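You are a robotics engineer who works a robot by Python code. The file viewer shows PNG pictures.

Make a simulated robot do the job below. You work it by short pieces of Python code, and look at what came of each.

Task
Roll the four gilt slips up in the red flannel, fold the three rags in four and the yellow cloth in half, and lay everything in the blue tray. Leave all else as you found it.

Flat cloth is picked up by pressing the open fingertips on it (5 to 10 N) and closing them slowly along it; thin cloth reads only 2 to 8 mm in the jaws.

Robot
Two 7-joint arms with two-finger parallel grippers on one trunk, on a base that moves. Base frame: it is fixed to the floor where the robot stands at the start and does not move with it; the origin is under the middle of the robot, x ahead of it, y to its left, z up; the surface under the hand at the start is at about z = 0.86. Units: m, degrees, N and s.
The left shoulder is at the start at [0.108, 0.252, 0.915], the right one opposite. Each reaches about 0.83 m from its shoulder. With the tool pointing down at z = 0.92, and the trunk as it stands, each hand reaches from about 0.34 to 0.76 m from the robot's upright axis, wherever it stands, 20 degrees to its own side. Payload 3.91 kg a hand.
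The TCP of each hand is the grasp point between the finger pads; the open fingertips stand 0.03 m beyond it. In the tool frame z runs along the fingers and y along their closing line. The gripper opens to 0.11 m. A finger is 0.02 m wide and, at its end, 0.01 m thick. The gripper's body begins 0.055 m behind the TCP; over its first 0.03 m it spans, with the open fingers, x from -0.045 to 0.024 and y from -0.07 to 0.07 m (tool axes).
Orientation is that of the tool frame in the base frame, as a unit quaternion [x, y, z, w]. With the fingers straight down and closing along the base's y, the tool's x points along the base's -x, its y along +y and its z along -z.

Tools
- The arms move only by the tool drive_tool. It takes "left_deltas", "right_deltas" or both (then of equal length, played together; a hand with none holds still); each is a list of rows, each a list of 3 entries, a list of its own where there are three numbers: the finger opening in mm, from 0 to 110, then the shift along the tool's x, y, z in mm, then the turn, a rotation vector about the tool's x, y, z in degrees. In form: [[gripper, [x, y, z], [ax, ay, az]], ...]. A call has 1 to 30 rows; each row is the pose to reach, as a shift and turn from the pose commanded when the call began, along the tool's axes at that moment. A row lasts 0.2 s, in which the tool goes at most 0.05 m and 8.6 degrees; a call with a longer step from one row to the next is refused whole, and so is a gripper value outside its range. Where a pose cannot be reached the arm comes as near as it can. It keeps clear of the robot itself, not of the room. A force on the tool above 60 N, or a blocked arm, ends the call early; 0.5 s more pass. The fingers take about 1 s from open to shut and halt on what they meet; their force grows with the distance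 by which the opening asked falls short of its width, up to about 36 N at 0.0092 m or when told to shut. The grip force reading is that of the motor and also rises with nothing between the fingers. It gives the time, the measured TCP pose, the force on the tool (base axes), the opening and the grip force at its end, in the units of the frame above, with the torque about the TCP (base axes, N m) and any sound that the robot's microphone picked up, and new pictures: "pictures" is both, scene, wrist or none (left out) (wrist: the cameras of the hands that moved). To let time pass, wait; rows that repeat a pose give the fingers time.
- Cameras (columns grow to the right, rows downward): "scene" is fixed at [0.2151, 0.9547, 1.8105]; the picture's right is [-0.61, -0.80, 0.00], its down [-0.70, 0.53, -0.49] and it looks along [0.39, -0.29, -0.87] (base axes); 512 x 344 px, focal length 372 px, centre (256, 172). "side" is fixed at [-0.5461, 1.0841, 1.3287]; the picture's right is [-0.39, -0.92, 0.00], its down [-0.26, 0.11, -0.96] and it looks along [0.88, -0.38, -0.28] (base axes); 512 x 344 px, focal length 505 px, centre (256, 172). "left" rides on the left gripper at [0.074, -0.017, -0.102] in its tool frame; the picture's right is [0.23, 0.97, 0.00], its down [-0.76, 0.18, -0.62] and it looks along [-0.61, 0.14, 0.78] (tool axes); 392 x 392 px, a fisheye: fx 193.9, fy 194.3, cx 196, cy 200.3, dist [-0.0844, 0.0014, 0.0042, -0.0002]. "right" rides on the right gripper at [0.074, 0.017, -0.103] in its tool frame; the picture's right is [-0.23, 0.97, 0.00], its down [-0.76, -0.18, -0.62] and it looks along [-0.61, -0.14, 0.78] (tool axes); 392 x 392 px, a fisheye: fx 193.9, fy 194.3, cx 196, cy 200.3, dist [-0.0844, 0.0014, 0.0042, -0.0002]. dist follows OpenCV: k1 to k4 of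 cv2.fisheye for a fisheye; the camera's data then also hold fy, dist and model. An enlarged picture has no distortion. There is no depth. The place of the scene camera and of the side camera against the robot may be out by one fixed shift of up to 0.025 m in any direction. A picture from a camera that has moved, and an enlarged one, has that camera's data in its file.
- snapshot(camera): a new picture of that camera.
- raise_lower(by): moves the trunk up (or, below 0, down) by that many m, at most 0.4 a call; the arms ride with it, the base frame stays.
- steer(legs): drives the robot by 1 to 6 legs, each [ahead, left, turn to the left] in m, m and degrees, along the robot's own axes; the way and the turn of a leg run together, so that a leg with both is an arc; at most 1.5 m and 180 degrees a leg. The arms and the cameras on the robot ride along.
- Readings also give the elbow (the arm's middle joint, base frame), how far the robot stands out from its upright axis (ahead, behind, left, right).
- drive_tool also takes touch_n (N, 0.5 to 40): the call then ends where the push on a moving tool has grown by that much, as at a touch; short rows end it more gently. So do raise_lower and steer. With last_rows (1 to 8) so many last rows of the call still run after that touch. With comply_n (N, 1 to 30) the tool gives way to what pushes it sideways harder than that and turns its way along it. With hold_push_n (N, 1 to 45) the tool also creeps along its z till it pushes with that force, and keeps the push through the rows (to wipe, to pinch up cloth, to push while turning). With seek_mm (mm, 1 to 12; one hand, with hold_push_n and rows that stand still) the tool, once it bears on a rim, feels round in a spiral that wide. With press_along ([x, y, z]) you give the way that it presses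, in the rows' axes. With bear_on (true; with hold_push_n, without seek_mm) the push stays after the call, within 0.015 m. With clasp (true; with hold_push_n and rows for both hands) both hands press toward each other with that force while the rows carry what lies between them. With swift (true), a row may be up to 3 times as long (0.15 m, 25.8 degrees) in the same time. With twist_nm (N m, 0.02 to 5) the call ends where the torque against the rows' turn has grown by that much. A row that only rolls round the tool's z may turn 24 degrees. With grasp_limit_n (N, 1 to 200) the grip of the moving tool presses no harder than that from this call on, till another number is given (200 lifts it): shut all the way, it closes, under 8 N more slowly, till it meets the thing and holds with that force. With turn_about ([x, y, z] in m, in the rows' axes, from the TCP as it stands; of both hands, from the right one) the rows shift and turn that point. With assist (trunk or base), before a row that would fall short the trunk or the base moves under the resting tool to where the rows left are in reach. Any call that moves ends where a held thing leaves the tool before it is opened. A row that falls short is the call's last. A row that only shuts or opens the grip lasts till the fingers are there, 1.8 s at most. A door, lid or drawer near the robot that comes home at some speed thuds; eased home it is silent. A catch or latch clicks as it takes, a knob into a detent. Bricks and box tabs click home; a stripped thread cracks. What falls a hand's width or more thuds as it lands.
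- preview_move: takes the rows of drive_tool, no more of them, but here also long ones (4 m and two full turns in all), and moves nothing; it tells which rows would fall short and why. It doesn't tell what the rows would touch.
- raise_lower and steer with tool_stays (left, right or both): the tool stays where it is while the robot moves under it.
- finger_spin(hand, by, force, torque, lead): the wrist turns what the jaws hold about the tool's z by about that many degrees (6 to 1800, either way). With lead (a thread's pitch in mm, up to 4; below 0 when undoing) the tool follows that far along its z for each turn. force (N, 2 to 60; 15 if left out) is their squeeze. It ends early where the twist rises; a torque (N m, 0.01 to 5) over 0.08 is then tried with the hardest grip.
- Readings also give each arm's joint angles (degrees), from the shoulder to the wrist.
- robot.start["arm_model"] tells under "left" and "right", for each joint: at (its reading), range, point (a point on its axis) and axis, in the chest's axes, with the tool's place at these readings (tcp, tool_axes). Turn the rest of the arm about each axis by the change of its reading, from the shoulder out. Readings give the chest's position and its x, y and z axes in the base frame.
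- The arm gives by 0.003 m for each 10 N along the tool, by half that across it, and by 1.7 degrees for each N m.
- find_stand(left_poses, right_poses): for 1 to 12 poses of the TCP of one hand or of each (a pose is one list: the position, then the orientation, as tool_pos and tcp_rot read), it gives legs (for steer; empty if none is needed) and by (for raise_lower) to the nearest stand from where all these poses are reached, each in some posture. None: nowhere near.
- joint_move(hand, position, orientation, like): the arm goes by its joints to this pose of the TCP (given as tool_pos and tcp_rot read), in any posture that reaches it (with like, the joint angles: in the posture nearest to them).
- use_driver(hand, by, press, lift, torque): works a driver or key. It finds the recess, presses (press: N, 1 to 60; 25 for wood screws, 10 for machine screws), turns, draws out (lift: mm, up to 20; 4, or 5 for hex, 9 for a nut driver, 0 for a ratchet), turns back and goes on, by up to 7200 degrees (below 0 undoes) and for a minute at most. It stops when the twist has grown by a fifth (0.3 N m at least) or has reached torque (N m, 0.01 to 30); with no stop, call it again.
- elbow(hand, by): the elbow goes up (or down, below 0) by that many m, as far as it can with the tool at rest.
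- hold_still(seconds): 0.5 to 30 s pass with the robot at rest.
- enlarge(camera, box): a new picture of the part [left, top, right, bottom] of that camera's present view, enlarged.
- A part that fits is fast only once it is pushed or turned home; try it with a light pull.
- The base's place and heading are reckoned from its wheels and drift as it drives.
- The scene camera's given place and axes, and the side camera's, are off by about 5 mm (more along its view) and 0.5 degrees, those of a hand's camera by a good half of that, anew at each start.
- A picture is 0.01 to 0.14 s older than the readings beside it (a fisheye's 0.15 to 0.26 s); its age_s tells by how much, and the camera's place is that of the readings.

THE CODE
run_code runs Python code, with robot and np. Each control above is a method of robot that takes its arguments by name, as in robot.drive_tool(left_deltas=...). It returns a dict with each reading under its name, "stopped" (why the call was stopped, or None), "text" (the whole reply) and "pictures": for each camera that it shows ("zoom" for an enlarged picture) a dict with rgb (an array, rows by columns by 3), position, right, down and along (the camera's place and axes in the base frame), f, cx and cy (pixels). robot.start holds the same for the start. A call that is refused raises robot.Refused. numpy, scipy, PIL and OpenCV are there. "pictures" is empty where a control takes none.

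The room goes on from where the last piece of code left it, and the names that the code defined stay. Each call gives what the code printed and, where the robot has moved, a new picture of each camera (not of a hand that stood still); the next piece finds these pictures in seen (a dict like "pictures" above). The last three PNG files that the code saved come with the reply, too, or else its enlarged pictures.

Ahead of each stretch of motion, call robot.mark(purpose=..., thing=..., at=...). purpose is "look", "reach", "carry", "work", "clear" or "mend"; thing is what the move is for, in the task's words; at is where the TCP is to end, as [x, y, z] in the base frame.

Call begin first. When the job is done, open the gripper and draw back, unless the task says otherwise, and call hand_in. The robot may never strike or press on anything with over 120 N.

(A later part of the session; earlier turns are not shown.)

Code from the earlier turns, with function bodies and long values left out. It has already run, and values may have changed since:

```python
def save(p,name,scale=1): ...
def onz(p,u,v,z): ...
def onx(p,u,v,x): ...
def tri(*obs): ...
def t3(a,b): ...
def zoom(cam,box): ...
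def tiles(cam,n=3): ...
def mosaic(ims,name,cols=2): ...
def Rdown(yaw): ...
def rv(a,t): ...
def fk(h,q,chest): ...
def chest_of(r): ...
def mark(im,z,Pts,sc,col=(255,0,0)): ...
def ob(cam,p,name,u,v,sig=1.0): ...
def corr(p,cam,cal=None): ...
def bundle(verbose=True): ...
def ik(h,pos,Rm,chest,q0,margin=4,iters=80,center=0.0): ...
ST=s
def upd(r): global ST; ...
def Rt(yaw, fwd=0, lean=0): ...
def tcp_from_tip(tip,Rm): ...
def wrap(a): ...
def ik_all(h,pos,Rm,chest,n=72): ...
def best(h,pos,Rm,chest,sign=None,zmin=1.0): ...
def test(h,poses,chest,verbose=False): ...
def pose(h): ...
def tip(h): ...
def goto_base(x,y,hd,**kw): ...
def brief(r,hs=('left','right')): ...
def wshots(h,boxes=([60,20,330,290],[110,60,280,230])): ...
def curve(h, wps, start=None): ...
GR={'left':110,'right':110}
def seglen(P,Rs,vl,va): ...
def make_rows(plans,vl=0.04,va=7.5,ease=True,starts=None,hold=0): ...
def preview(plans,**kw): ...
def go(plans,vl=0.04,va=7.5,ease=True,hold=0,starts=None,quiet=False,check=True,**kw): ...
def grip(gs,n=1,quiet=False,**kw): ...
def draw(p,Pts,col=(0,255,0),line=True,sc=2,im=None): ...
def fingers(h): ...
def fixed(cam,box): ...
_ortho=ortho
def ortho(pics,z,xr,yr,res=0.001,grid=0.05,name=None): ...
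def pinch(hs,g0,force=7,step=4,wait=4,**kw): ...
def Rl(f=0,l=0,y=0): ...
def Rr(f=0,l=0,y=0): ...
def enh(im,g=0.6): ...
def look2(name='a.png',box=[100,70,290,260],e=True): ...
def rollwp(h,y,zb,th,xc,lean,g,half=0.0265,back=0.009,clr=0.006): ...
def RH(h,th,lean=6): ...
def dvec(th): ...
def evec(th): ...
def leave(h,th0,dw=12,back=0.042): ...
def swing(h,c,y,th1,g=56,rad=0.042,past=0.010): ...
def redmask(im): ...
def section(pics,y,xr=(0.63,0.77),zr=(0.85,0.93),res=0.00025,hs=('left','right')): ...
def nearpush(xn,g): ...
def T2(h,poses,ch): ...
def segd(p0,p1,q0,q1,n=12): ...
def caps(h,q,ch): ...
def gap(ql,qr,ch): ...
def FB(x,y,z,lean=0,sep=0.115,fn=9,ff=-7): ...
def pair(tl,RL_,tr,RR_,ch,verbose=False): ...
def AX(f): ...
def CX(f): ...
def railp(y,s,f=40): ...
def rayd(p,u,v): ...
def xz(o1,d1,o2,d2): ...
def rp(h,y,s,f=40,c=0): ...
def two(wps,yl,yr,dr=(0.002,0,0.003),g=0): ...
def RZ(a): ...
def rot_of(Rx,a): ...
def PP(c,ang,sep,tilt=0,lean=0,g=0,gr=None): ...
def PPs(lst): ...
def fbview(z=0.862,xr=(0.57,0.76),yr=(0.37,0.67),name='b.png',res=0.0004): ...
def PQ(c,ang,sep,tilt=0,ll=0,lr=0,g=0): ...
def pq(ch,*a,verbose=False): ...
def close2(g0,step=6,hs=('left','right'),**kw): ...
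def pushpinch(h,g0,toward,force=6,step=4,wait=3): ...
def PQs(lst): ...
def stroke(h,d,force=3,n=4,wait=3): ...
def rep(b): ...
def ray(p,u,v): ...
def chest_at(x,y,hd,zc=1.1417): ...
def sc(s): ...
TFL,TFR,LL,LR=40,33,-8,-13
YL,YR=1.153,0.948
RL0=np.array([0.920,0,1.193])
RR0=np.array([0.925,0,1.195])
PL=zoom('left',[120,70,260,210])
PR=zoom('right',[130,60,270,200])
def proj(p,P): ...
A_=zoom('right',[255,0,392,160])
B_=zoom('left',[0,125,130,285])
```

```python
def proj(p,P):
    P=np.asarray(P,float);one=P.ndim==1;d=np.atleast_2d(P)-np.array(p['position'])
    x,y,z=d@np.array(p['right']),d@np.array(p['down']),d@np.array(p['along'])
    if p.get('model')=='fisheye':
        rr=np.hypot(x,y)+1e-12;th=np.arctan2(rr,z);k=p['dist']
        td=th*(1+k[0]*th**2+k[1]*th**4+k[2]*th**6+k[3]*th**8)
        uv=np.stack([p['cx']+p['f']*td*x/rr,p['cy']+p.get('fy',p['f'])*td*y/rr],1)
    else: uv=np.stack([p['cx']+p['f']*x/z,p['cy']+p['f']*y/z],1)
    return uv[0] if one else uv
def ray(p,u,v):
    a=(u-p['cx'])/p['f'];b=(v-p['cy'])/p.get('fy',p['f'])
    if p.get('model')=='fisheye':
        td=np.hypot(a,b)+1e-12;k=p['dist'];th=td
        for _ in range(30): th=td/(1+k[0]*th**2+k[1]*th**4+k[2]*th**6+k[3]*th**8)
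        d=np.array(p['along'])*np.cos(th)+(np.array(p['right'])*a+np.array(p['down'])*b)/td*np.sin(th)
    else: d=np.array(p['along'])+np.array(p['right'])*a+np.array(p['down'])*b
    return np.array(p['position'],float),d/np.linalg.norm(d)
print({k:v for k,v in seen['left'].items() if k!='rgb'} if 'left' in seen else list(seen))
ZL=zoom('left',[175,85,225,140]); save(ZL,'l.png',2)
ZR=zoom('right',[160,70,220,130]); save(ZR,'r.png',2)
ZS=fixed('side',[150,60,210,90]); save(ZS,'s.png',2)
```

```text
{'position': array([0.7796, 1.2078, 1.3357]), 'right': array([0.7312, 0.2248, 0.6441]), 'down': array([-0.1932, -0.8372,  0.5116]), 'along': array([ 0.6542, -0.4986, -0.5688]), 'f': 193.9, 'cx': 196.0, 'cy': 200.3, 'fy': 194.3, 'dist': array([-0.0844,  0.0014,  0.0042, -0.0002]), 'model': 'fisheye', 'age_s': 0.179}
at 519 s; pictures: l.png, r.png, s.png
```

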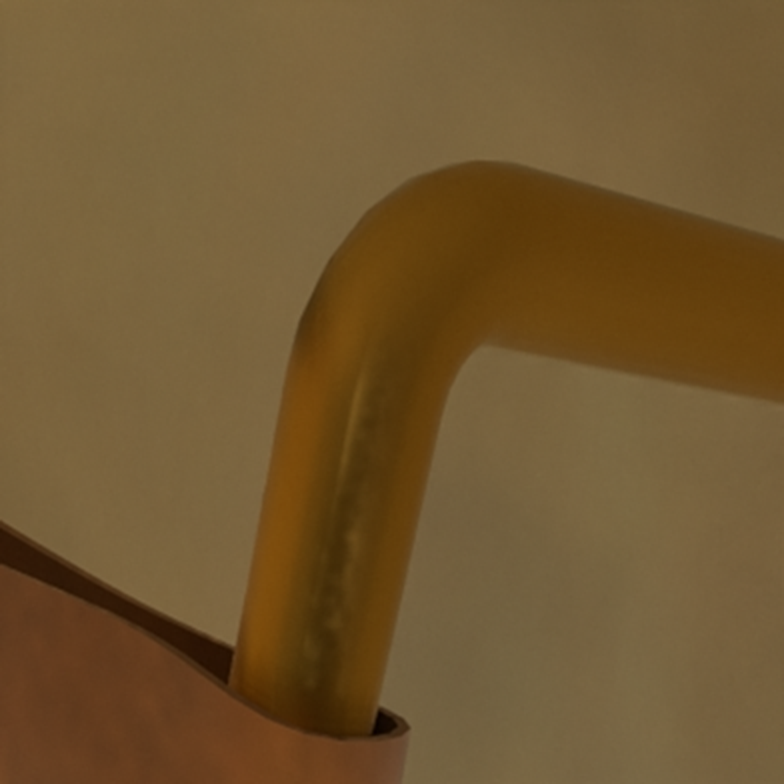

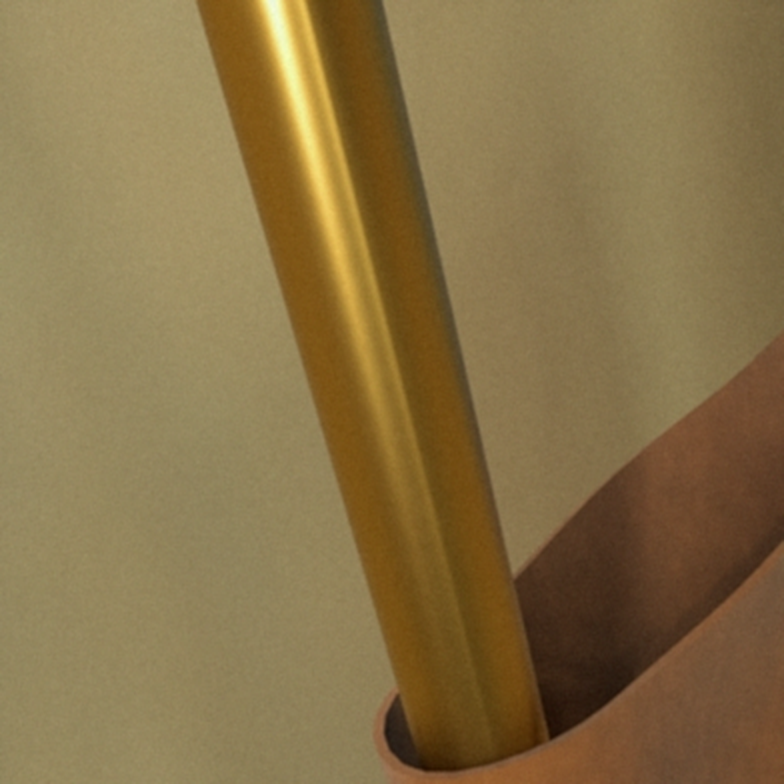

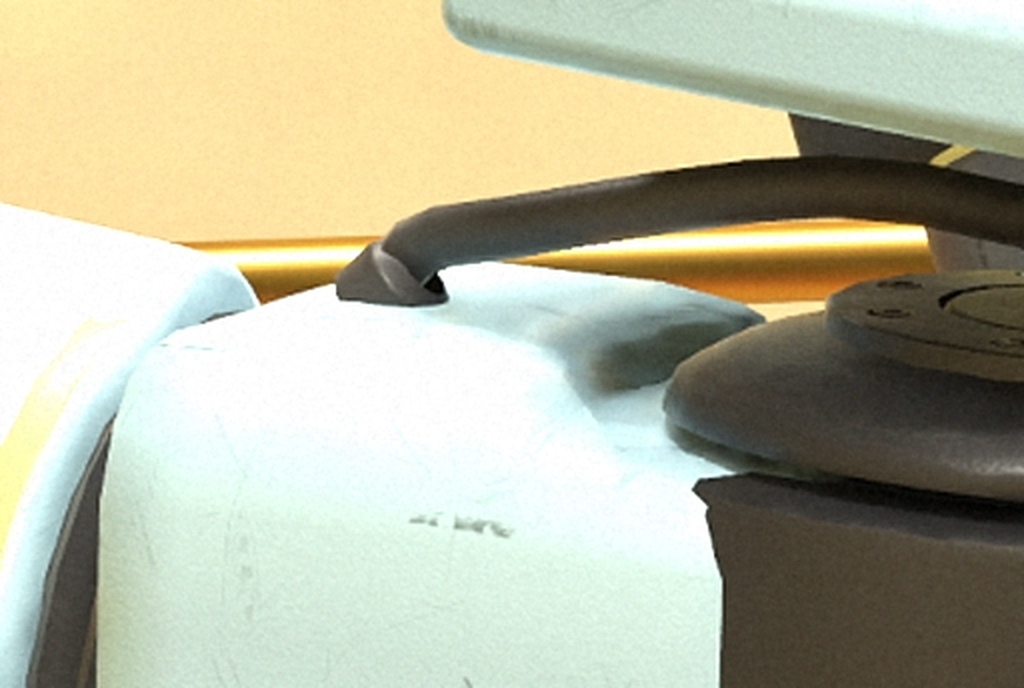

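```python
def ang_xz(p,u,v):
    o,d=ray(p,u/2,v/2);return o,np.arctan2(d[0],-d[2]),d
for nm,p,prs in (('L',ZL,[((234,660),(384,690)),((272,460),(428,485))]),('R',ZR,[((413,745),(546,720)),((305,380),(463,345)),((205,30),(384,5))])):
    for a,b in prs:
        o,t1,d=ang_xz(p,*a);_,t2,_=ang_xz(p,*b);th=abs(t1-t2);tm=(t1+t2)/2
        out=[]
        for dia in (0.013,0.014,0.015):
            D=dia/2/np.sin(th/2);out.append((round(o[0]+D*np.sin(tm),4),round(o[2]-D*np.cos(tm),4)))
        print(nm,np.degrees([th,tm]).round(2),out,'y',round(o[1]+d[1]/np.hypot(d[0],d[2])*D,3))
o,d1=ray(ZS,790/2,219/2);_,d2=ray(ZS,790/2,302/2)
t=(0.92-o[0])/d1[0];print(np.arccos(d1@d2)*t,o+t*(d1+d2)/2)
```

```text
L [ 4.1  42.83] [(np.float64(0.9031), np.float64(1.2025)), (np.float64(0.9126), np.float64(1.1922)), (np.float64(0.9221), np.float64(1.182))] y 1.17
L [ 4.03 42.79] [(np.float64(0.9051), np.float64(1.2002)), (np.float64(0.9147), np.float64(1.1897)), (np.float64(0.9244), np.float64(1.1793))] y 1.188
R [ 4.9  36.29] [(np.float64(0.9073), np.float64(1.2078)), (np.float64(0.9142), np.float64(1.1983)), (np.float64(0.9211), np.float64(1.1889))] y 0.942
R [ 4.95 36.58] [(np.float64(0.9071), np.float64(1.2093)), (np.float64(0.914), np.float64(1.2)), (np.float64(0.9209), np.float64(1.1907))] y 0.904
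R [ 4.8  36.78] [(np.float64(0.9104), np.float64(1.2059)), (np.float64(0.9175), np.float64(1.1963)), (np.float64(0.9247), np.float64(1.1867))] y 0.878
0.01401389650870291 [0.9195 0.6671 1.1941]
at 519 s; pictures: none, as the robot has not moved
```

```python
RL0=np.array([0.912,0,1.192]);RR0=np.array([0.916,0,1.196]);YL,YR=1.153,0.956
robot.mark(purpose='reach',thing='orange rag',at=[0.90,1.055,1.21])
plan={'left':[(rp('left',YL,-0.028,TFL),Rl(TFL,LL),36),(rp('left',YL,0.009,TFL),Rl(TFL,LL),36)],
      'right':[(rp('right',YR,-0.028,TFR),Rr(TFR,LR),36),(rp('right',YR,0.009,TFR),Rr(TFR,LR),36)]}
r=go(plan,vl=0.015)
PL=zoom('left',[130,90,260,240]); save(PL,'l.png',2)
PR=zoom('right',[130,90,260,240]); save(PR,'r.png',2)
```

```text
left tip [0.9176 1.1536 1.1852] w 34.8 gf 0.0 F [1.4, -0.3, 1.3] q [112  18 -54  47  61 -76 -94] elb [0.5  1.06 1.22]
right tip [0.9209 0.9562 1.1881] w 37.7 gf 0.1 F [-0.2, 0.8, 0.8] q [124  -7 -80  47  64 -88 -12] elb [0.76 0.61 1.28]
  | left joints allow a turn about the tool's z of: [80.0, -280.0]
  | right joints allow a turn about the tool's z of: [190.0, -160.0]
  | stops so far: 1
at 522 s; pictures: scene, right, left, side, l.png, r.png
```

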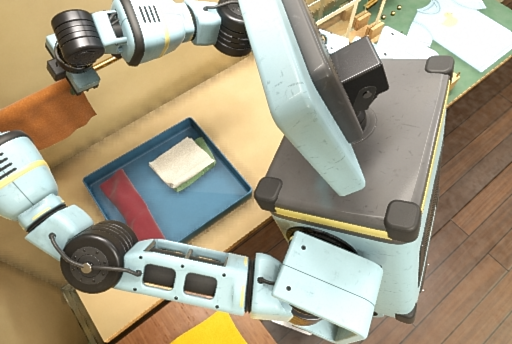

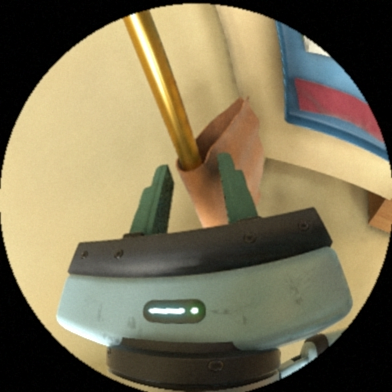

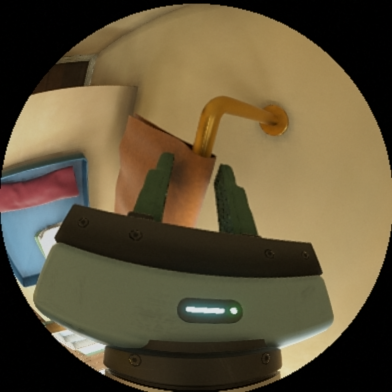

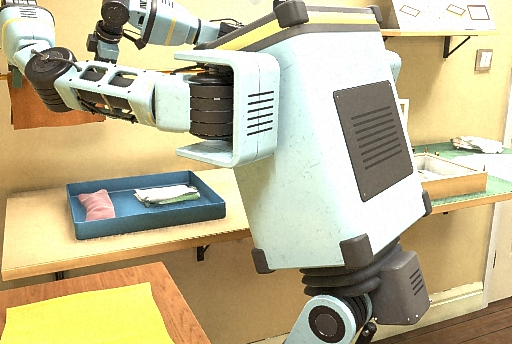

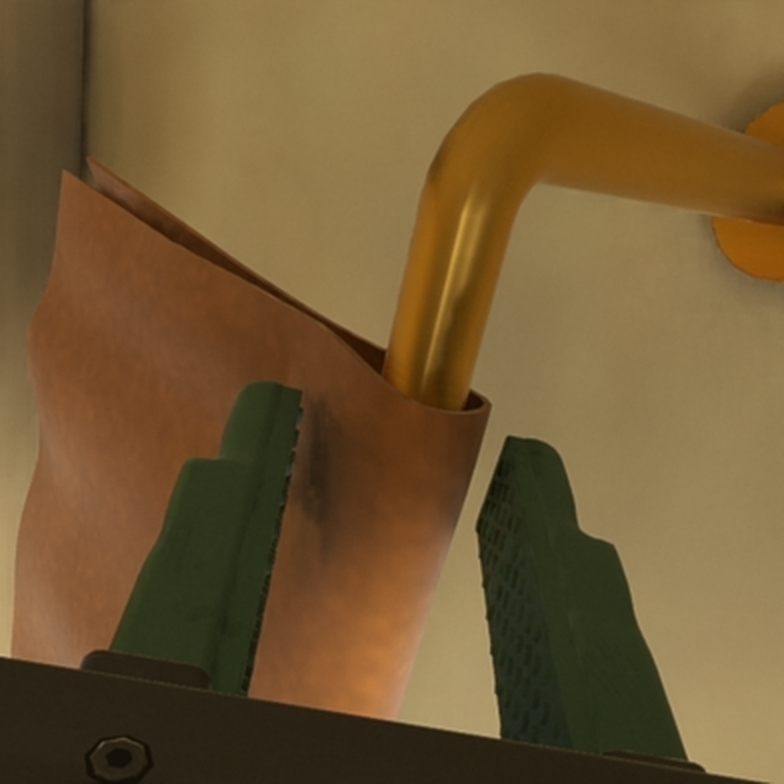

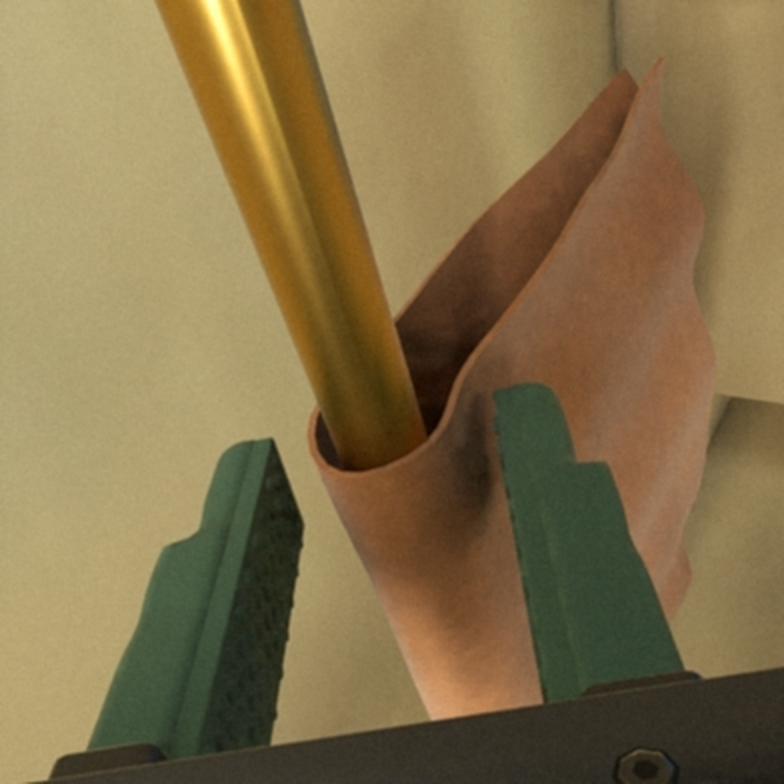

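```python
for h,p,a,b,tf,R0 in (('left',PL,(388,360),(474,372),TFL,RL0),('right',PR,(325,425),(420,400),TFR,RR0)):
    o,t1,d=ang_xz(p,*a);_,t2,_=ang_xz(p,*b);th=abs(t1-t2);tm=(t1+t2)/2;D=0.007/np.sin(th/2)
    P=np.array([o[0]+D*np.sin(tm),0,o[2]-D*np.cos(tm)]);print(h,P.round(4),'s',round((P-R0)@AX(tf),4),'c',round((P-R0)@CX(tf),4))
```

```text
left [0.9164 0.     1.1889] s 0.0052 c 0.0014
right [0.9121 0.     1.2007] s -0.0061 c -0.0007
at 522 s; pictures: none, as the robot has not moved
```

```python
robot.mark(purpose='reach',thing='orange rag',at=[0.90,1.055,1.21])
R_=Rl(TFL,LL);dl=(R_.T@(AX(TFL)*0.0025+CX(TFL)*0.0014)*1000).round(2).tolist()
r=upd(robot.drive_tool(left_deltas=[[34.0,dl,[0,0,0]],[0.0,dl,[0,0,0]],[0.0,dl,[0,0,0]]],right_deltas=[[34.0,[0,0,0],[0,0,0]],[0.0,[0,0,0],[0,0,0]],[0.0,[0,0,0],[0,0,0]]],grasp_limit_n=8))
GR.update(left=0,right=0);brief(r,['left','right'])
PL=zoom('left',[130,90,260,240]); save(PL,'l.png',1.5)
PR=zoom('right',[130,90,260,240]); save(PR,'r.png',1.5)
```

```text
left tip [0.92   1.1537 1.184 ] w 16.6 gf 8.7 F [-0.4, -2.0, 1.3] q [112  18 -54  46  60 -76 -94] elb [0.51 1.06 1.22]
right tip [0.9193 0.9563 1.1873] w 17.0 gf 9.1 F [-3.2, -0.1, 0.7] q [124  -7 -80  46  64 -88 -13] elb [0.75 0.61 1.28]
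  | left joints allow a turn about the tool's z of: [80.0, -280.0]
  | right joints allow a turn about the tool's z of: [190.0, -160.0]
  | stops so far: 1
at 525 s; pictures: scene, right, left, side, l.png, r.png
```

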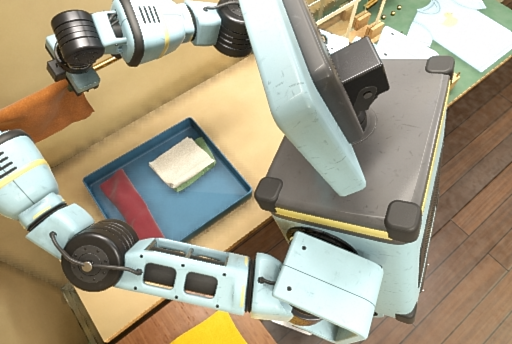

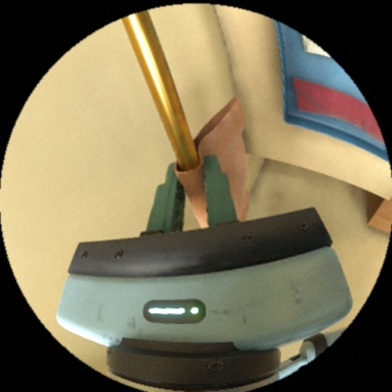

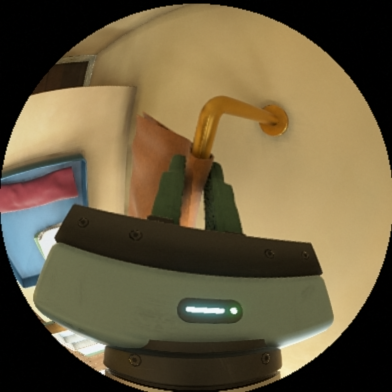

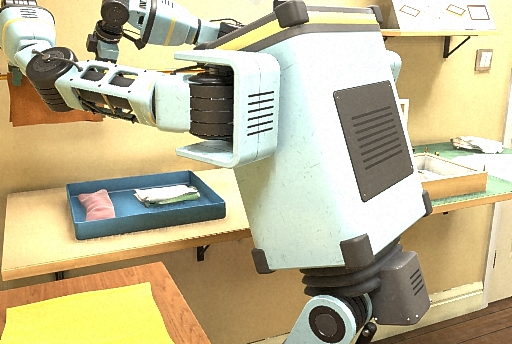

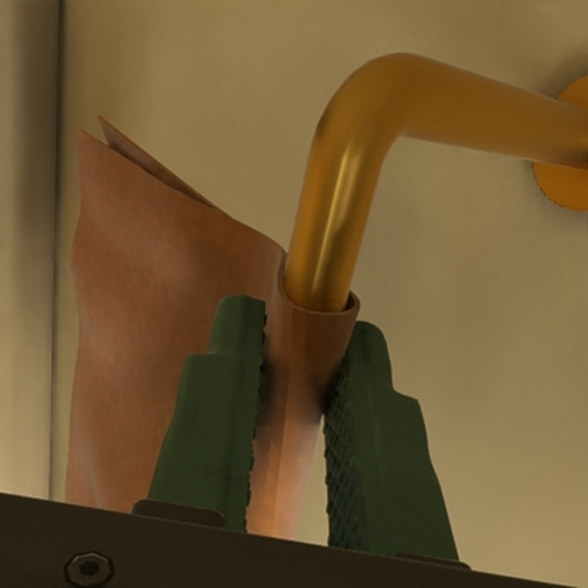

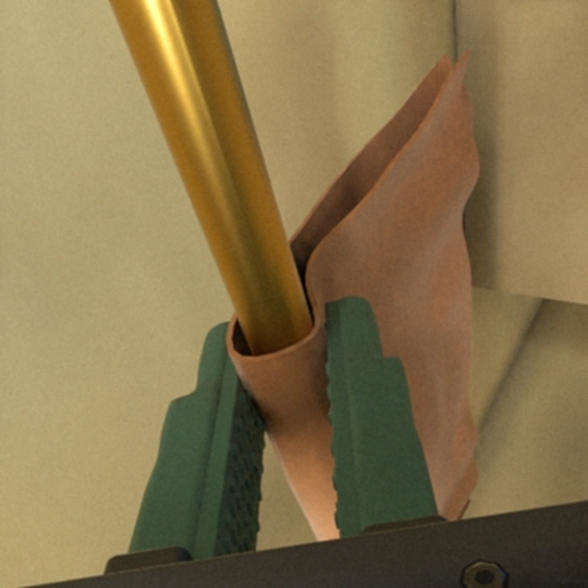

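```python
robot.mark(purpose='carry',thing='orange rag',at=[0.885,1.055,1.23])
tl,tr=np.array(tip('left')),np.array(tip('right'))
plan={'left':[(tl-AX(TFL)*0.004-CX(TFL)*0.0007,Rl(TFL,LL),0),(tl-AX(TFL)*0.028-CX(TFL)*0.0007,Rl(TFL,LL),0)],
      'right':[(tr-AX(TFR)*0.004-CX(TFR)*0.0016,Rr(TFR,LR),0),(tr-AX(TFR)*0.028-CX(TFR)*0.0016,Rr(TFR,LR),0)]}
r=go(plan,vl=0.0025,ease=False)
r=grip({'left':0,'right':0},n=1,grasp_limit_n=200)
PL=zoom('left',[130,90,260,240]); save(PL,'l.png',1.5)
PR=zoom('right',[130,90,260,240]); save(PR,'r.png',1.5)
```

```text
left tip [0.9025 1.154  1.205 ] w 3.0 gf 15.3 F [1.9, -0.5, 2.5] q [113  21 -56  51  63 -79 -93] elb [0.49 1.07 1.23]
right tip [0.9041 0.9563 1.21  ] w 13.3 gf 4.5 F [-0.4, 0.2, 0.6] q [126  -8 -78  48  64 -91 -10] elb [0.75 0.61 1.29]
  | left joints allow a turn about the tool's z of: [80.0, -300.0]
  | right joints allow a turn about the tool's z of: [190.0, -160.0]
  | stops so far: 1
left tip [0.9024 1.1541 1.2048] w 3.0 gf 14.9 F [1.8, -0.5, 2.6] q [113  21 -56  51  63 -79 -93] elb [0.49 1.07 1.23]
right tip [0.9043 0.9561 1.2099] w 10.4 gf 34.6 F [-0.3, 0.3, 0.7] q [126  -8 -78  48  64 -91 -10] elb [0.75 0.61 1.29]
  | left joints allow a turn about the tool's z of: [80.0, -300.0]
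  | right joints allow a turn about the tool's z of: [190.0, -160.0]
  | stops so far: 1
at 529 s; pictures: scene, right, left, side, l.png, r.png
```

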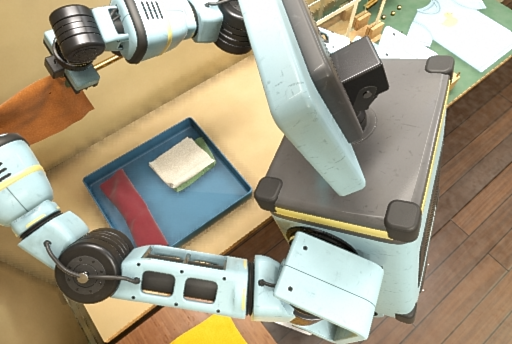

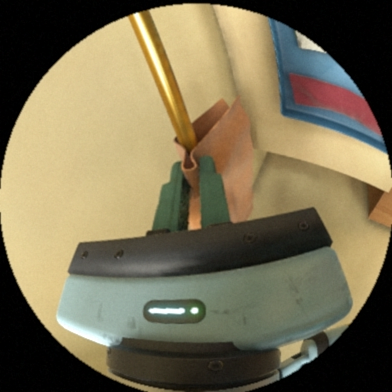

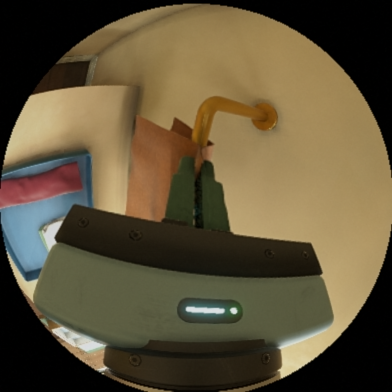

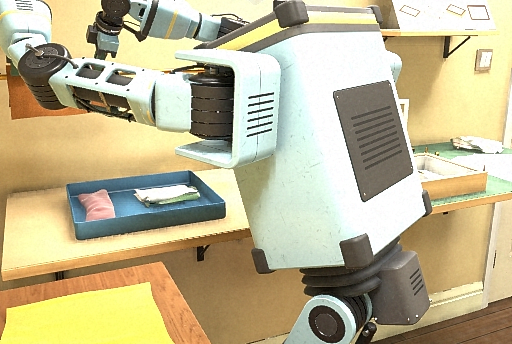

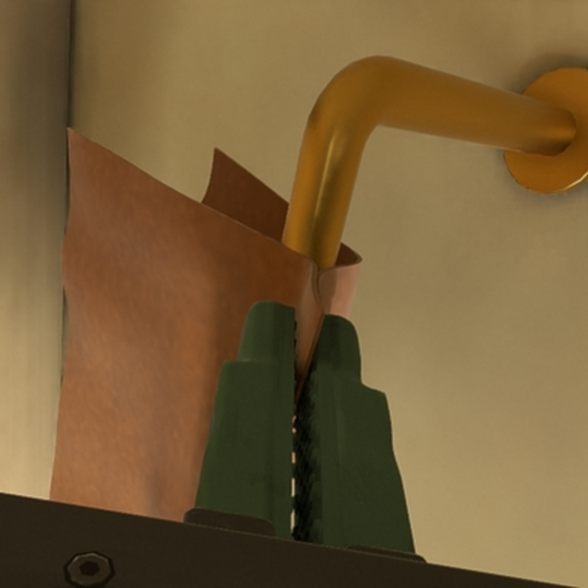

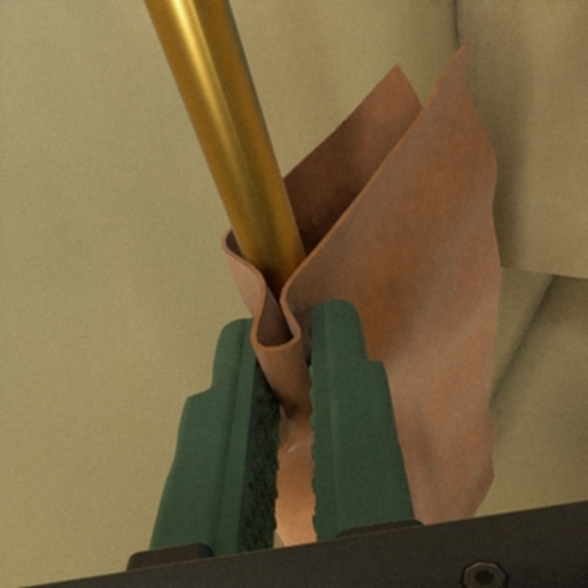

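```python
robot.mark(purpose='carry',thing='orange rag',at=[0.785,1.02,1.27])
sep=0.198
DR=np.array([0.002,0,0.004])
plan=PQs([((0.876,1.055,1.258),90,sep,36,LL,LR,0),((0.835,1.045,1.298),90,sep,32,LL,LR,0),((0.78,1.01,1.27),90,sep,24,-6,-11,0)])
r=go(plan,vl=0.016)
```

```text
Traceback (most recent call last):
  File "code193", line 5, in <module>
    r=go(plan,vl=0.016)
  File "code16", line 41, in go
    if 'fall short' in t and 'no row' not in t: raise RuntimeError(t)
                                                ^^^^^^^^^^^^^^^^^^^^^
RuntimeError: right hand would fall short: row 6, 7, 8, 9 (row 6: the arm would meet the robot's body; short by 0.015 m and 1.0 degrees; another posture of the arm reaches the last pose; with assist the robot looks for a place from which the rows are in reach)
at 529 s; pictures: scene, side
```

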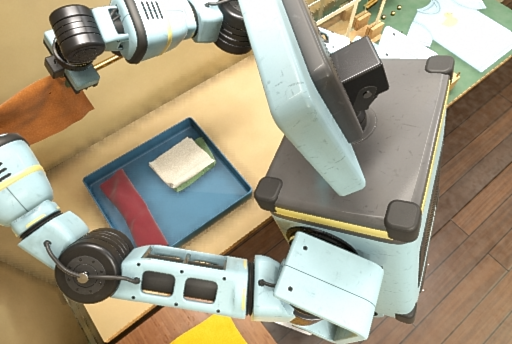

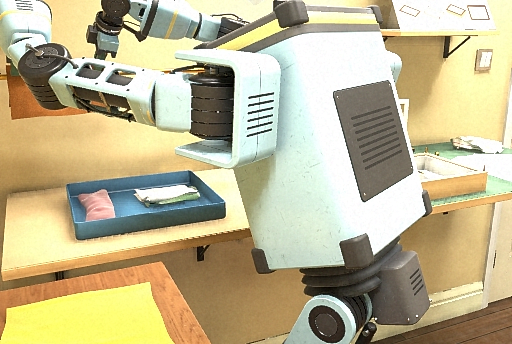

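```python
def pv(plan,**k):
    rows,_=make_rows(plan,k.get('vl',0.016),7.5,True,None,0)
    return len(rows['left']),robot.preview_move(**{h+'_deltas':x for h,x in rows.items()})['text'][:170]
cands={
'a':[((0.878,1.045,1.256),90,sep,36,LL,LR,0),((0.842,1.015,1.295),90,sep,32,LL,LR,0),((0.79,0.96,1.27),90,sep,24,-6,-11,0)],
'b':[((0.876,1.05,1.25),90,sep,36,LL,LR,0),((0.835,1.025,1.275),90,sep,32,LL,LR,0),((0.785,0.97,1.25),90,sep,24,-6,-11,0)],
'c':[((0.878,1.04,1.256),90,sep,36,LL,LR,0),((0.845,1.0,1.29),90,sep,32,LL,LR,0),((0.79,0.93,1.25),90,sep,24,-6,-11,0)],
'd':[((0.874,1.045,1.245),90,sep,36,LL,LR,0),((0.83,1.01,1.262),90,sep,32,LL,LR,0),((0.78,0.95,1.23),90,sep,24,-6,-11,0)],
}
for k,v in cands.items(): print(k,pv(PQs(v)))
```

```text
a (14, 'every row is in reach')
b (13, 'every row is in reach')
c (15, 'every row is in reach')
d (14, 'every row is in reach')
at 529 s; pictures: scene, side
```

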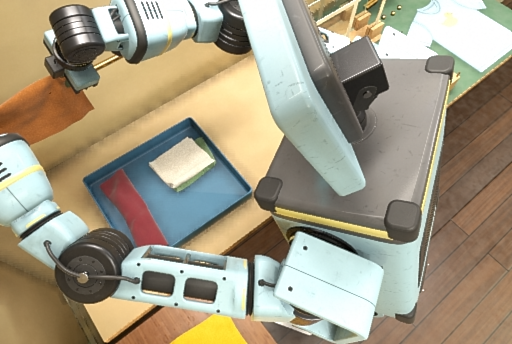

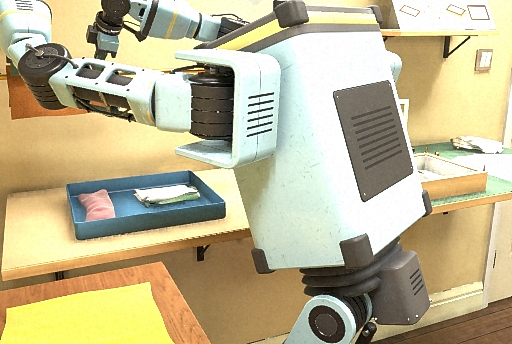

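```python
robot.mark(purpose='carry',thing='orange rag',at=[0.785,0.96,1.26])
r=go(PQs([((0.878,1.045,1.256),90,sep,36,LL,LR,0),((0.842,1.015,1.293),90,sep,32,LL,LR,0),((0.785,0.955,1.26),90,sep,22,-6,-11,0)]),vl=0.016)
p=fixed('side',[20,20,170,160]); save(p,'s.png',2)
```

```text
left tip [0.7849 1.0543 1.2596] w 3.0 gf 14.1 F [0.6, 0.0, 0.8] q [ 125   27  -64   73   81 -105  -75] elb [0.46 1.09 1.29]
right tip [0.7871 0.8562 1.2651] w 10.4 gf 34.1 F [-0.1, 0.2, -0.1] q [ 139    7  -80   79   92 -102   10] elb [0.77 0.53 1.36]
  | left joints allow a turn about the tool's z of: [90.0, -250.0]
  | right joints allow a turn about the tool's z of: [160.0, -180.0]
  | stops so far: 1
at 533 s; pictures: scene, right, left, side, s.png
```

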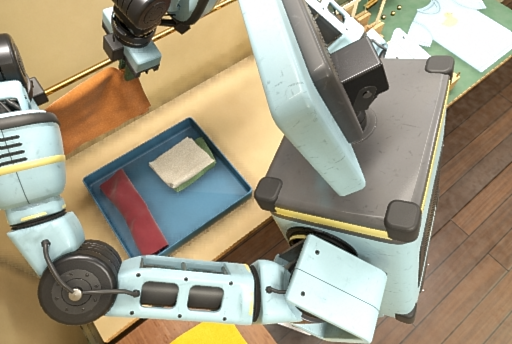

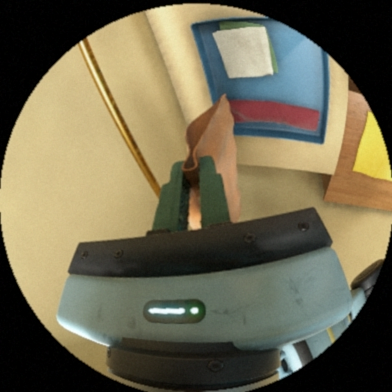

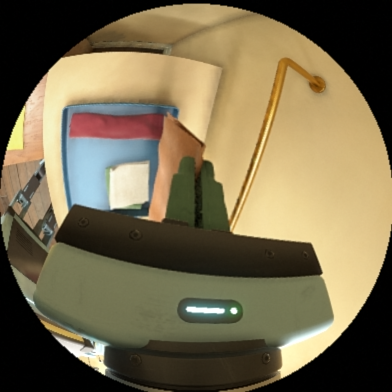

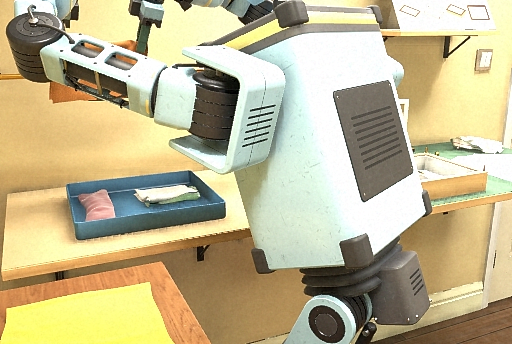

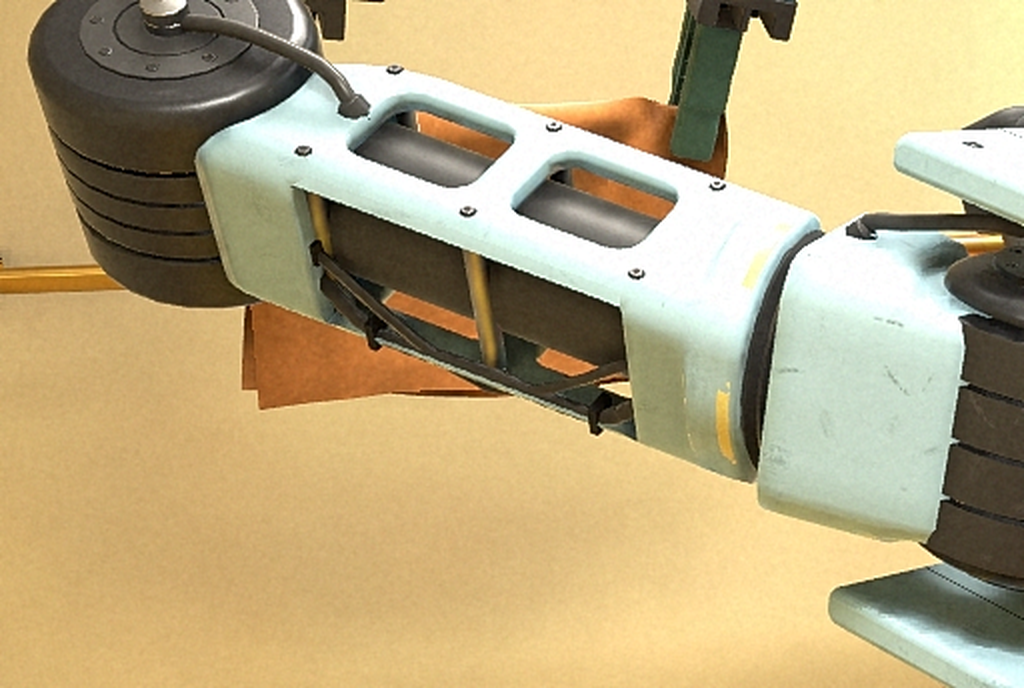

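```python
robot.mark(purpose='carry',thing='orange rag',at=[0.83,0.547,1.06])
r=goto_base(0.246,0.561,15.3); print(r['stopped'],r['robot x, y, heading'],r['chest position'])
brief(r,['left','right'])
ch=chest_of(ST)
yc=0.55
for a in [((0.80,0.68,1.15),84,sep,16,-4,-9),((0.84,yc,1.03),90,sep,10,-2,-6),((0.835,yc,0.985),90,sep,12,-2,-6),((0.765,yc,0.925),90,sep,21,-2,-6),((0.695,yc,0.873),90,sep,26,-2,-6)]:
    print(a,pq(ch,*a,verbose=True))
```

```text
None [0.2434, 0.5622, 15.0] [0.2675, 0.5671, 1.2032]
left tip [0.7807 0.8965 1.2611] w 3.0 gf 14.2 F [0.1, -0.4, 1.3] q [ 125   27  -64   72   81 -106  -75] elb [0.47 1.02 1.29]
right tip [0.7313 0.7046 1.2658] w 10.4 gf 33.7 F [-0.1, 0.2, 0.7] q [ 139    7  -80   79   92 -102   10] elb [0.63 0.39 1.36]
  | stops so far: 1
Traceback (most recent call last):
  File "code116", line 6, in pq
    l,r_=PQ(*a); return pair(l[0],l[1],r_[0],r_[1],ch,verbose)
                        ~~~~^^^^^^^^^^^^^^^^^^^^^^^^^^^^^^^^^^
  File "code97", line 2, in pair
    bl=best('left',tcp_from_tip(np.array(tl,float),RL_),RL_,ch,-1)
  File "code11", line 30, in best
    Q,E,mg=ik_all(h,pos,Rm,chest)
           ~~~~~~^^^^^^^^^^^^^^^^
  File "code11", line 16, in ik_all
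    Rw=Rot.from_matrix(np.einsum('nji,jk->nik',Rs.as_matrix()@R4,R@R0.T)).as_euler('ZYZ',degrees=True)
                       ~~~~~~~~~^^^^^^^^^^^^^^^^^^^^^^^^^^^^^^^^^^^^^^^^
ValueError: einstein sum subscripts string contains too many subscripts for operand 1
at 536 s; pictures: scene, right, left, side
```

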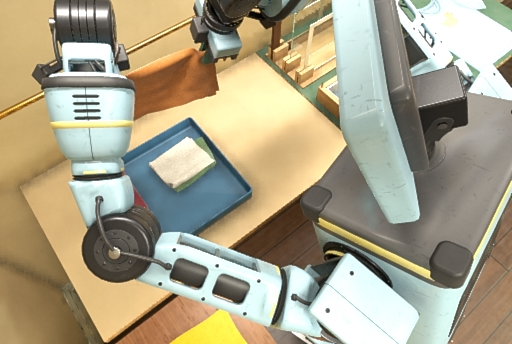

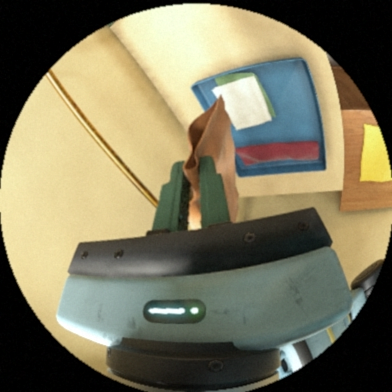

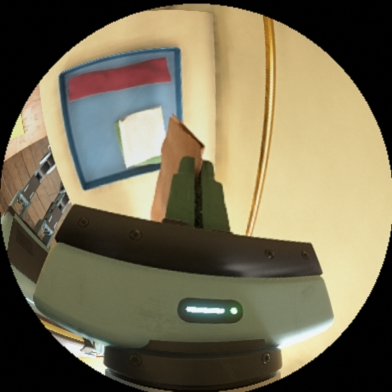

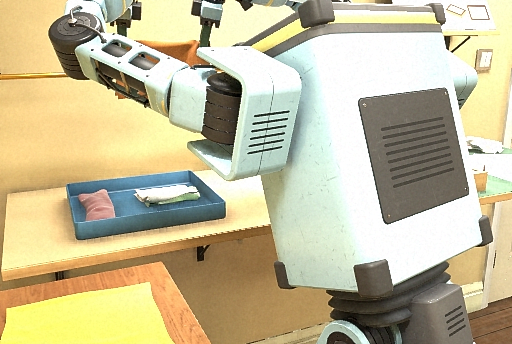

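```python
import linecache
R0=np.diag([-1.,1,-1])
import types,dis
G=globals();used={}
def gl(co):
    s={i.argval for i in dis.get_instructions(co) if i.opname=='LOAD_GLOBAL'}
    for c_ in co.co_consts:
        if isinstance(c_,types.CodeType): s|=gl(c_)
    return s
for n_,f_ in list(G.items()):
    if isinstance(f_,types.FunctionType) and f_.__globals__ is G:
        for g_ in gl(f_.__code__):
            if g_ in G and not isinstance(G[g_],(types.FunctionType,types.ModuleType,type)): used.setdefault(g_,[]).append(n_)
print({k_:v_[:3] for k_,v_ in used.items()})
ch=chest_of(ST);yc=0.55
for a_ in [((0.80,0.68,1.15),84,sep,16,-4,-9),((0.84,yc,1.03),90,sep,10,-2,-6),((0.835,yc,0.985),90,sep,12,-2,-6),((0.765,yc,0.925),90,sep,21,-2,-6),((0.695,yc,0.873),90,sep,26,-2,-6)]:
    print(a_,pq(ch,*a_,verbose=True))
pl,pr=fbview(0.902,(0.54,0.94),(0.66,1.10),res=0.0008)
```

```text
{'SD': ['t3'], 'SC': ['t3'], 'robot': ['zoom', 'goto_base', 'wshots'], 'qd': ['Rdown'], 'AM': ['fk', 'ik'], 'OBS': ['ob', 'bundle'], 'CAL': ['corr'], 'PLANE': ['bundle'], 'KNOWN': ['bundle'], 'ST': ['upd', 'pose', 'goto_base'], 'UA': ['ik_all'], 'R0': ['ik_all'], 'LO': ['ik_all'], 'HI': ['ik_all'], 'FA': ['ik_all'], 'MIR': ['ik_all'], 'GR': ['curve', 'go', 'grip'], 'OFF': ['fixed'], 'WR': ['both'], 'WL': ['both'], 'RAIL': ['railp'], 'RL0': ['rp'], 'RR0': ['rp'], 'DR': ['PP', 'PQ']}
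((0.8, 0.68, 1.15), 84, 0.198, 16, -4, -9) L33 R31 g107 [ 137.   14. -104.   71.  104.  -81.  -55.] [0.49 0.94 1.34] [137.  31. -97.  97.  98. -84.  -5.] [0.65 0.26 1.33]
((0.84, 0.55, 1.03), 90, 0.198, 10, -2, -6) L14 R39 g103 [116.  -9. -92.  48.  88. -86. -48.] [0.55 0.82 1.23] [ 129.   48. -108.   98.   96.  -75.  -27.] [0.64 0.17 1.27]
((0.835, 0.55, 0.985), 90, 0.198, 12, -2, -6) L17 R39 g103 [111.  -6. -91.  55.  81. -83. -43.] [0.55 0.84 1.2 ] [ 118.   50. -100.  102.   86.  -75.  -23.] [0.64 0.16 1.23]
((0.765, 0.55, 0.925), 90, 0.198, 21, -2, -6) L29 R20 g103 [101.   7. -90.  88.  61. -82. -22.] [0.54 0.91 1.14] [ 71.  51. -56. 123.  53. -93. -16.] [0.6  0.14 1.07]
((0.695, 0.55, 0.873), 90, 0.198, 26, -2, -6) L33 R7 g103 [ 97.  12. -99. 106.  49. -81.  -5.] [0.52 0.94 1.12] [ 54.  52. -55. 136.  33. -94. -10.] [0.55 0.13 1.02]
at 538 s; pictures: b.png
```

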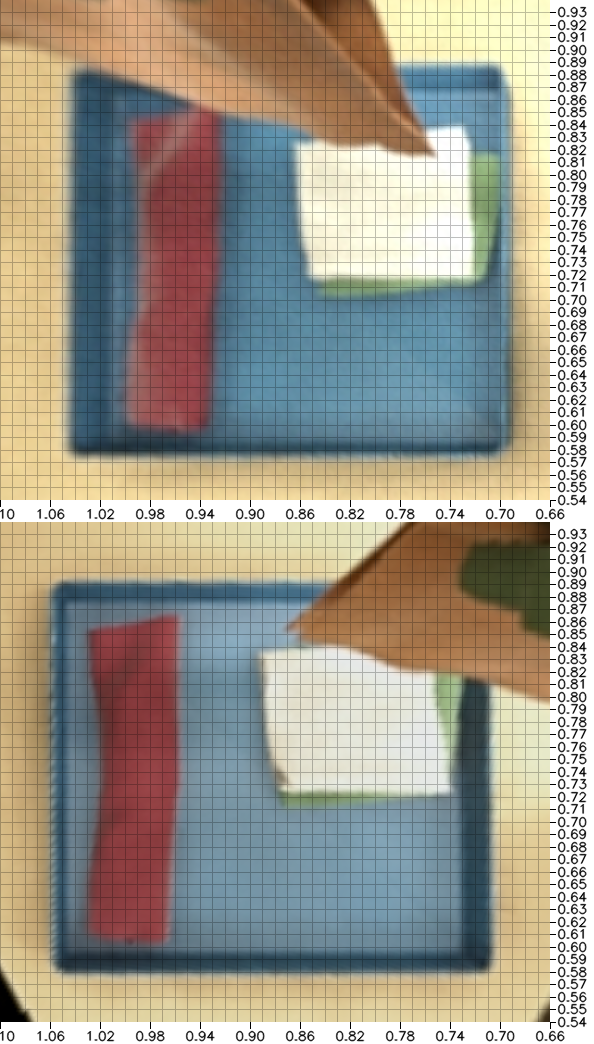

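```python
yc=0.556
robot.mark(purpose='carry',thing='orange rag',at=[0.84,yc,1.03])
r=go(PQs([((0.79,0.69,1.17),83,sep,16,-4,-8,0),((0.825,0.585,1.07),89,sep,12,-3,-5,0),((0.842,yc,1.003),90,sep,10,-2,-4,0)]),vl=0.03)
p=fixed('scene',[160,30,330,170]); save(p,'c.png',2)
p=fixed('side',[170,110,290,210]); save(p,'s.png',2)
```

```text
left tip [0.8431 0.6558 1.0024] w 3.0 gf 13.8 F [0.1, -0.5, 0.7] q [108  -8 -80  49  74 -90 -49] elb [0.56 0.83 1.19]
right tip [0.8453 0.4586 1.0073] w 10.4 gf 34.0 F [-0.1, 0.1, 0.1] q [111  47 -87  97  84 -86 -25] elb [0.65 0.18 1.2 ]
  | left joints allow a turn about the tool's z of: [120.0, -230.0]
  | right joints allow a turn about the tool's z of: [200.0, -140.0]
  | stops so far: 1
at 542 s; pictures: scene, right, left, side, c.png, s.png
```

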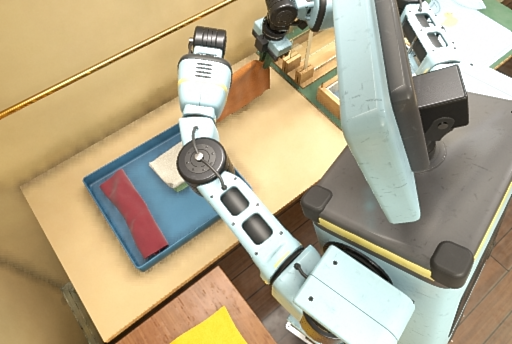

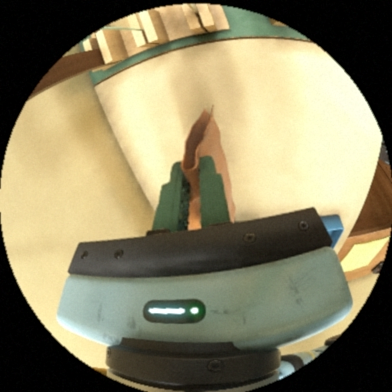

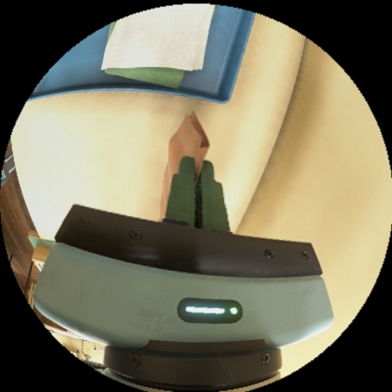

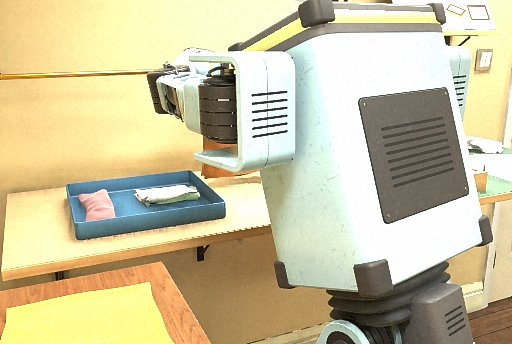

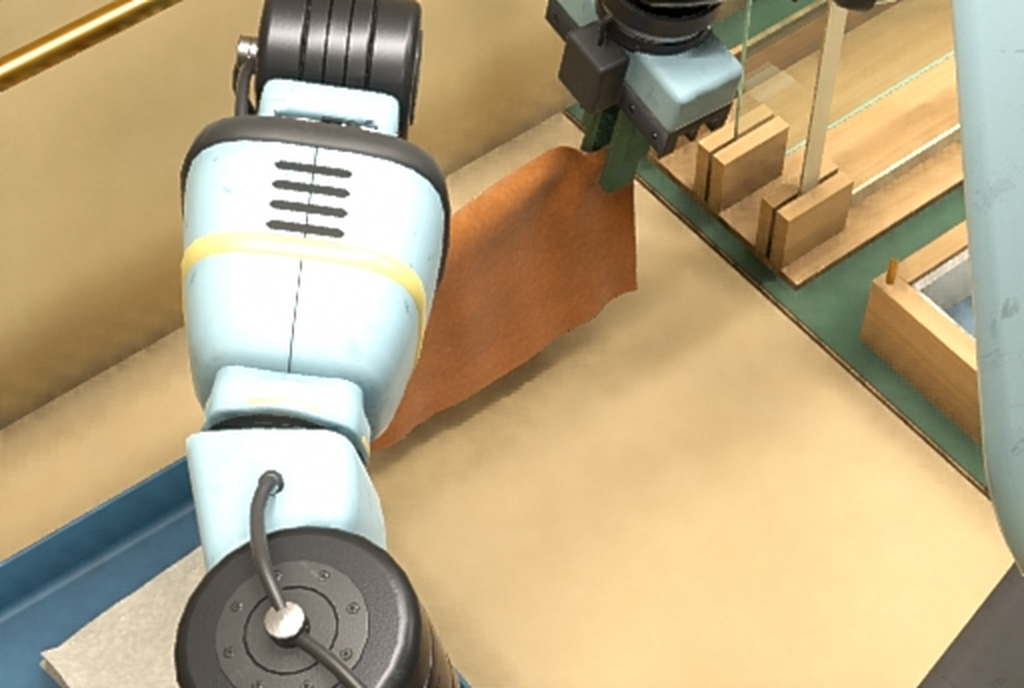

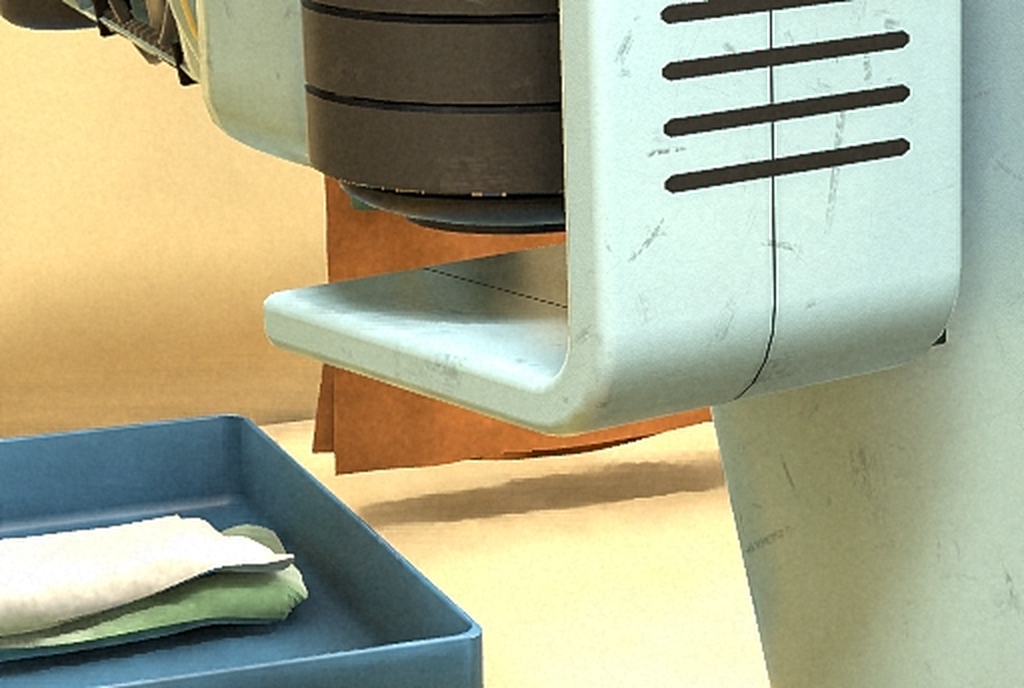

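```python
robot.mark(purpose='work',thing='orange rag',at=[0.685,yc,0.90])
r=go(PQs([((0.836,yc,0.980),90,sep,12,-2,-4,0),((0.808,yc,0.957),90,sep,16,-2,-4,0),((0.767,yc,0.922),90,sep,21,-2,-4,0),((0.726,yc,0.891),90,sep,24,-2,-4,0),((0.700,yc,0.874),90,sep,26,-2,-4,0)]),vl=0.016)
PLz=zoom('left',[110,80,300,240]); save(PLz,'l.png',2)
PRz=zoom('right',[90,80,280,240]); save(PRz,'r.png',2)
p=fixed('scene',[190,70,320,200]); save(p,'c.png',2)
```

```text
left tip [0.7002 0.6552 0.8748] w 3.0 gf 14.0 F [0.8, -0.5, 0.8] q [ 94  13 -95 105  47 -84  -8] elb [0.52 0.94 1.1 ]
right tip [0.7015 0.456  0.8785] w 10.4 gf 34.3 F [0.0, 0.0, 0.4] q [  96   55 -100  135   42  -81   11] elb [0.62 0.14 1.14]
  | left joints allow a turn about the tool's z of: [190.0, -240.0]
  | right joints allow a turn about the tool's z of: [250.0, -210.0]
  | stops so far: 1
at 546 s; pictures: scene, right, left, side, l.png, r.png, c.png
```

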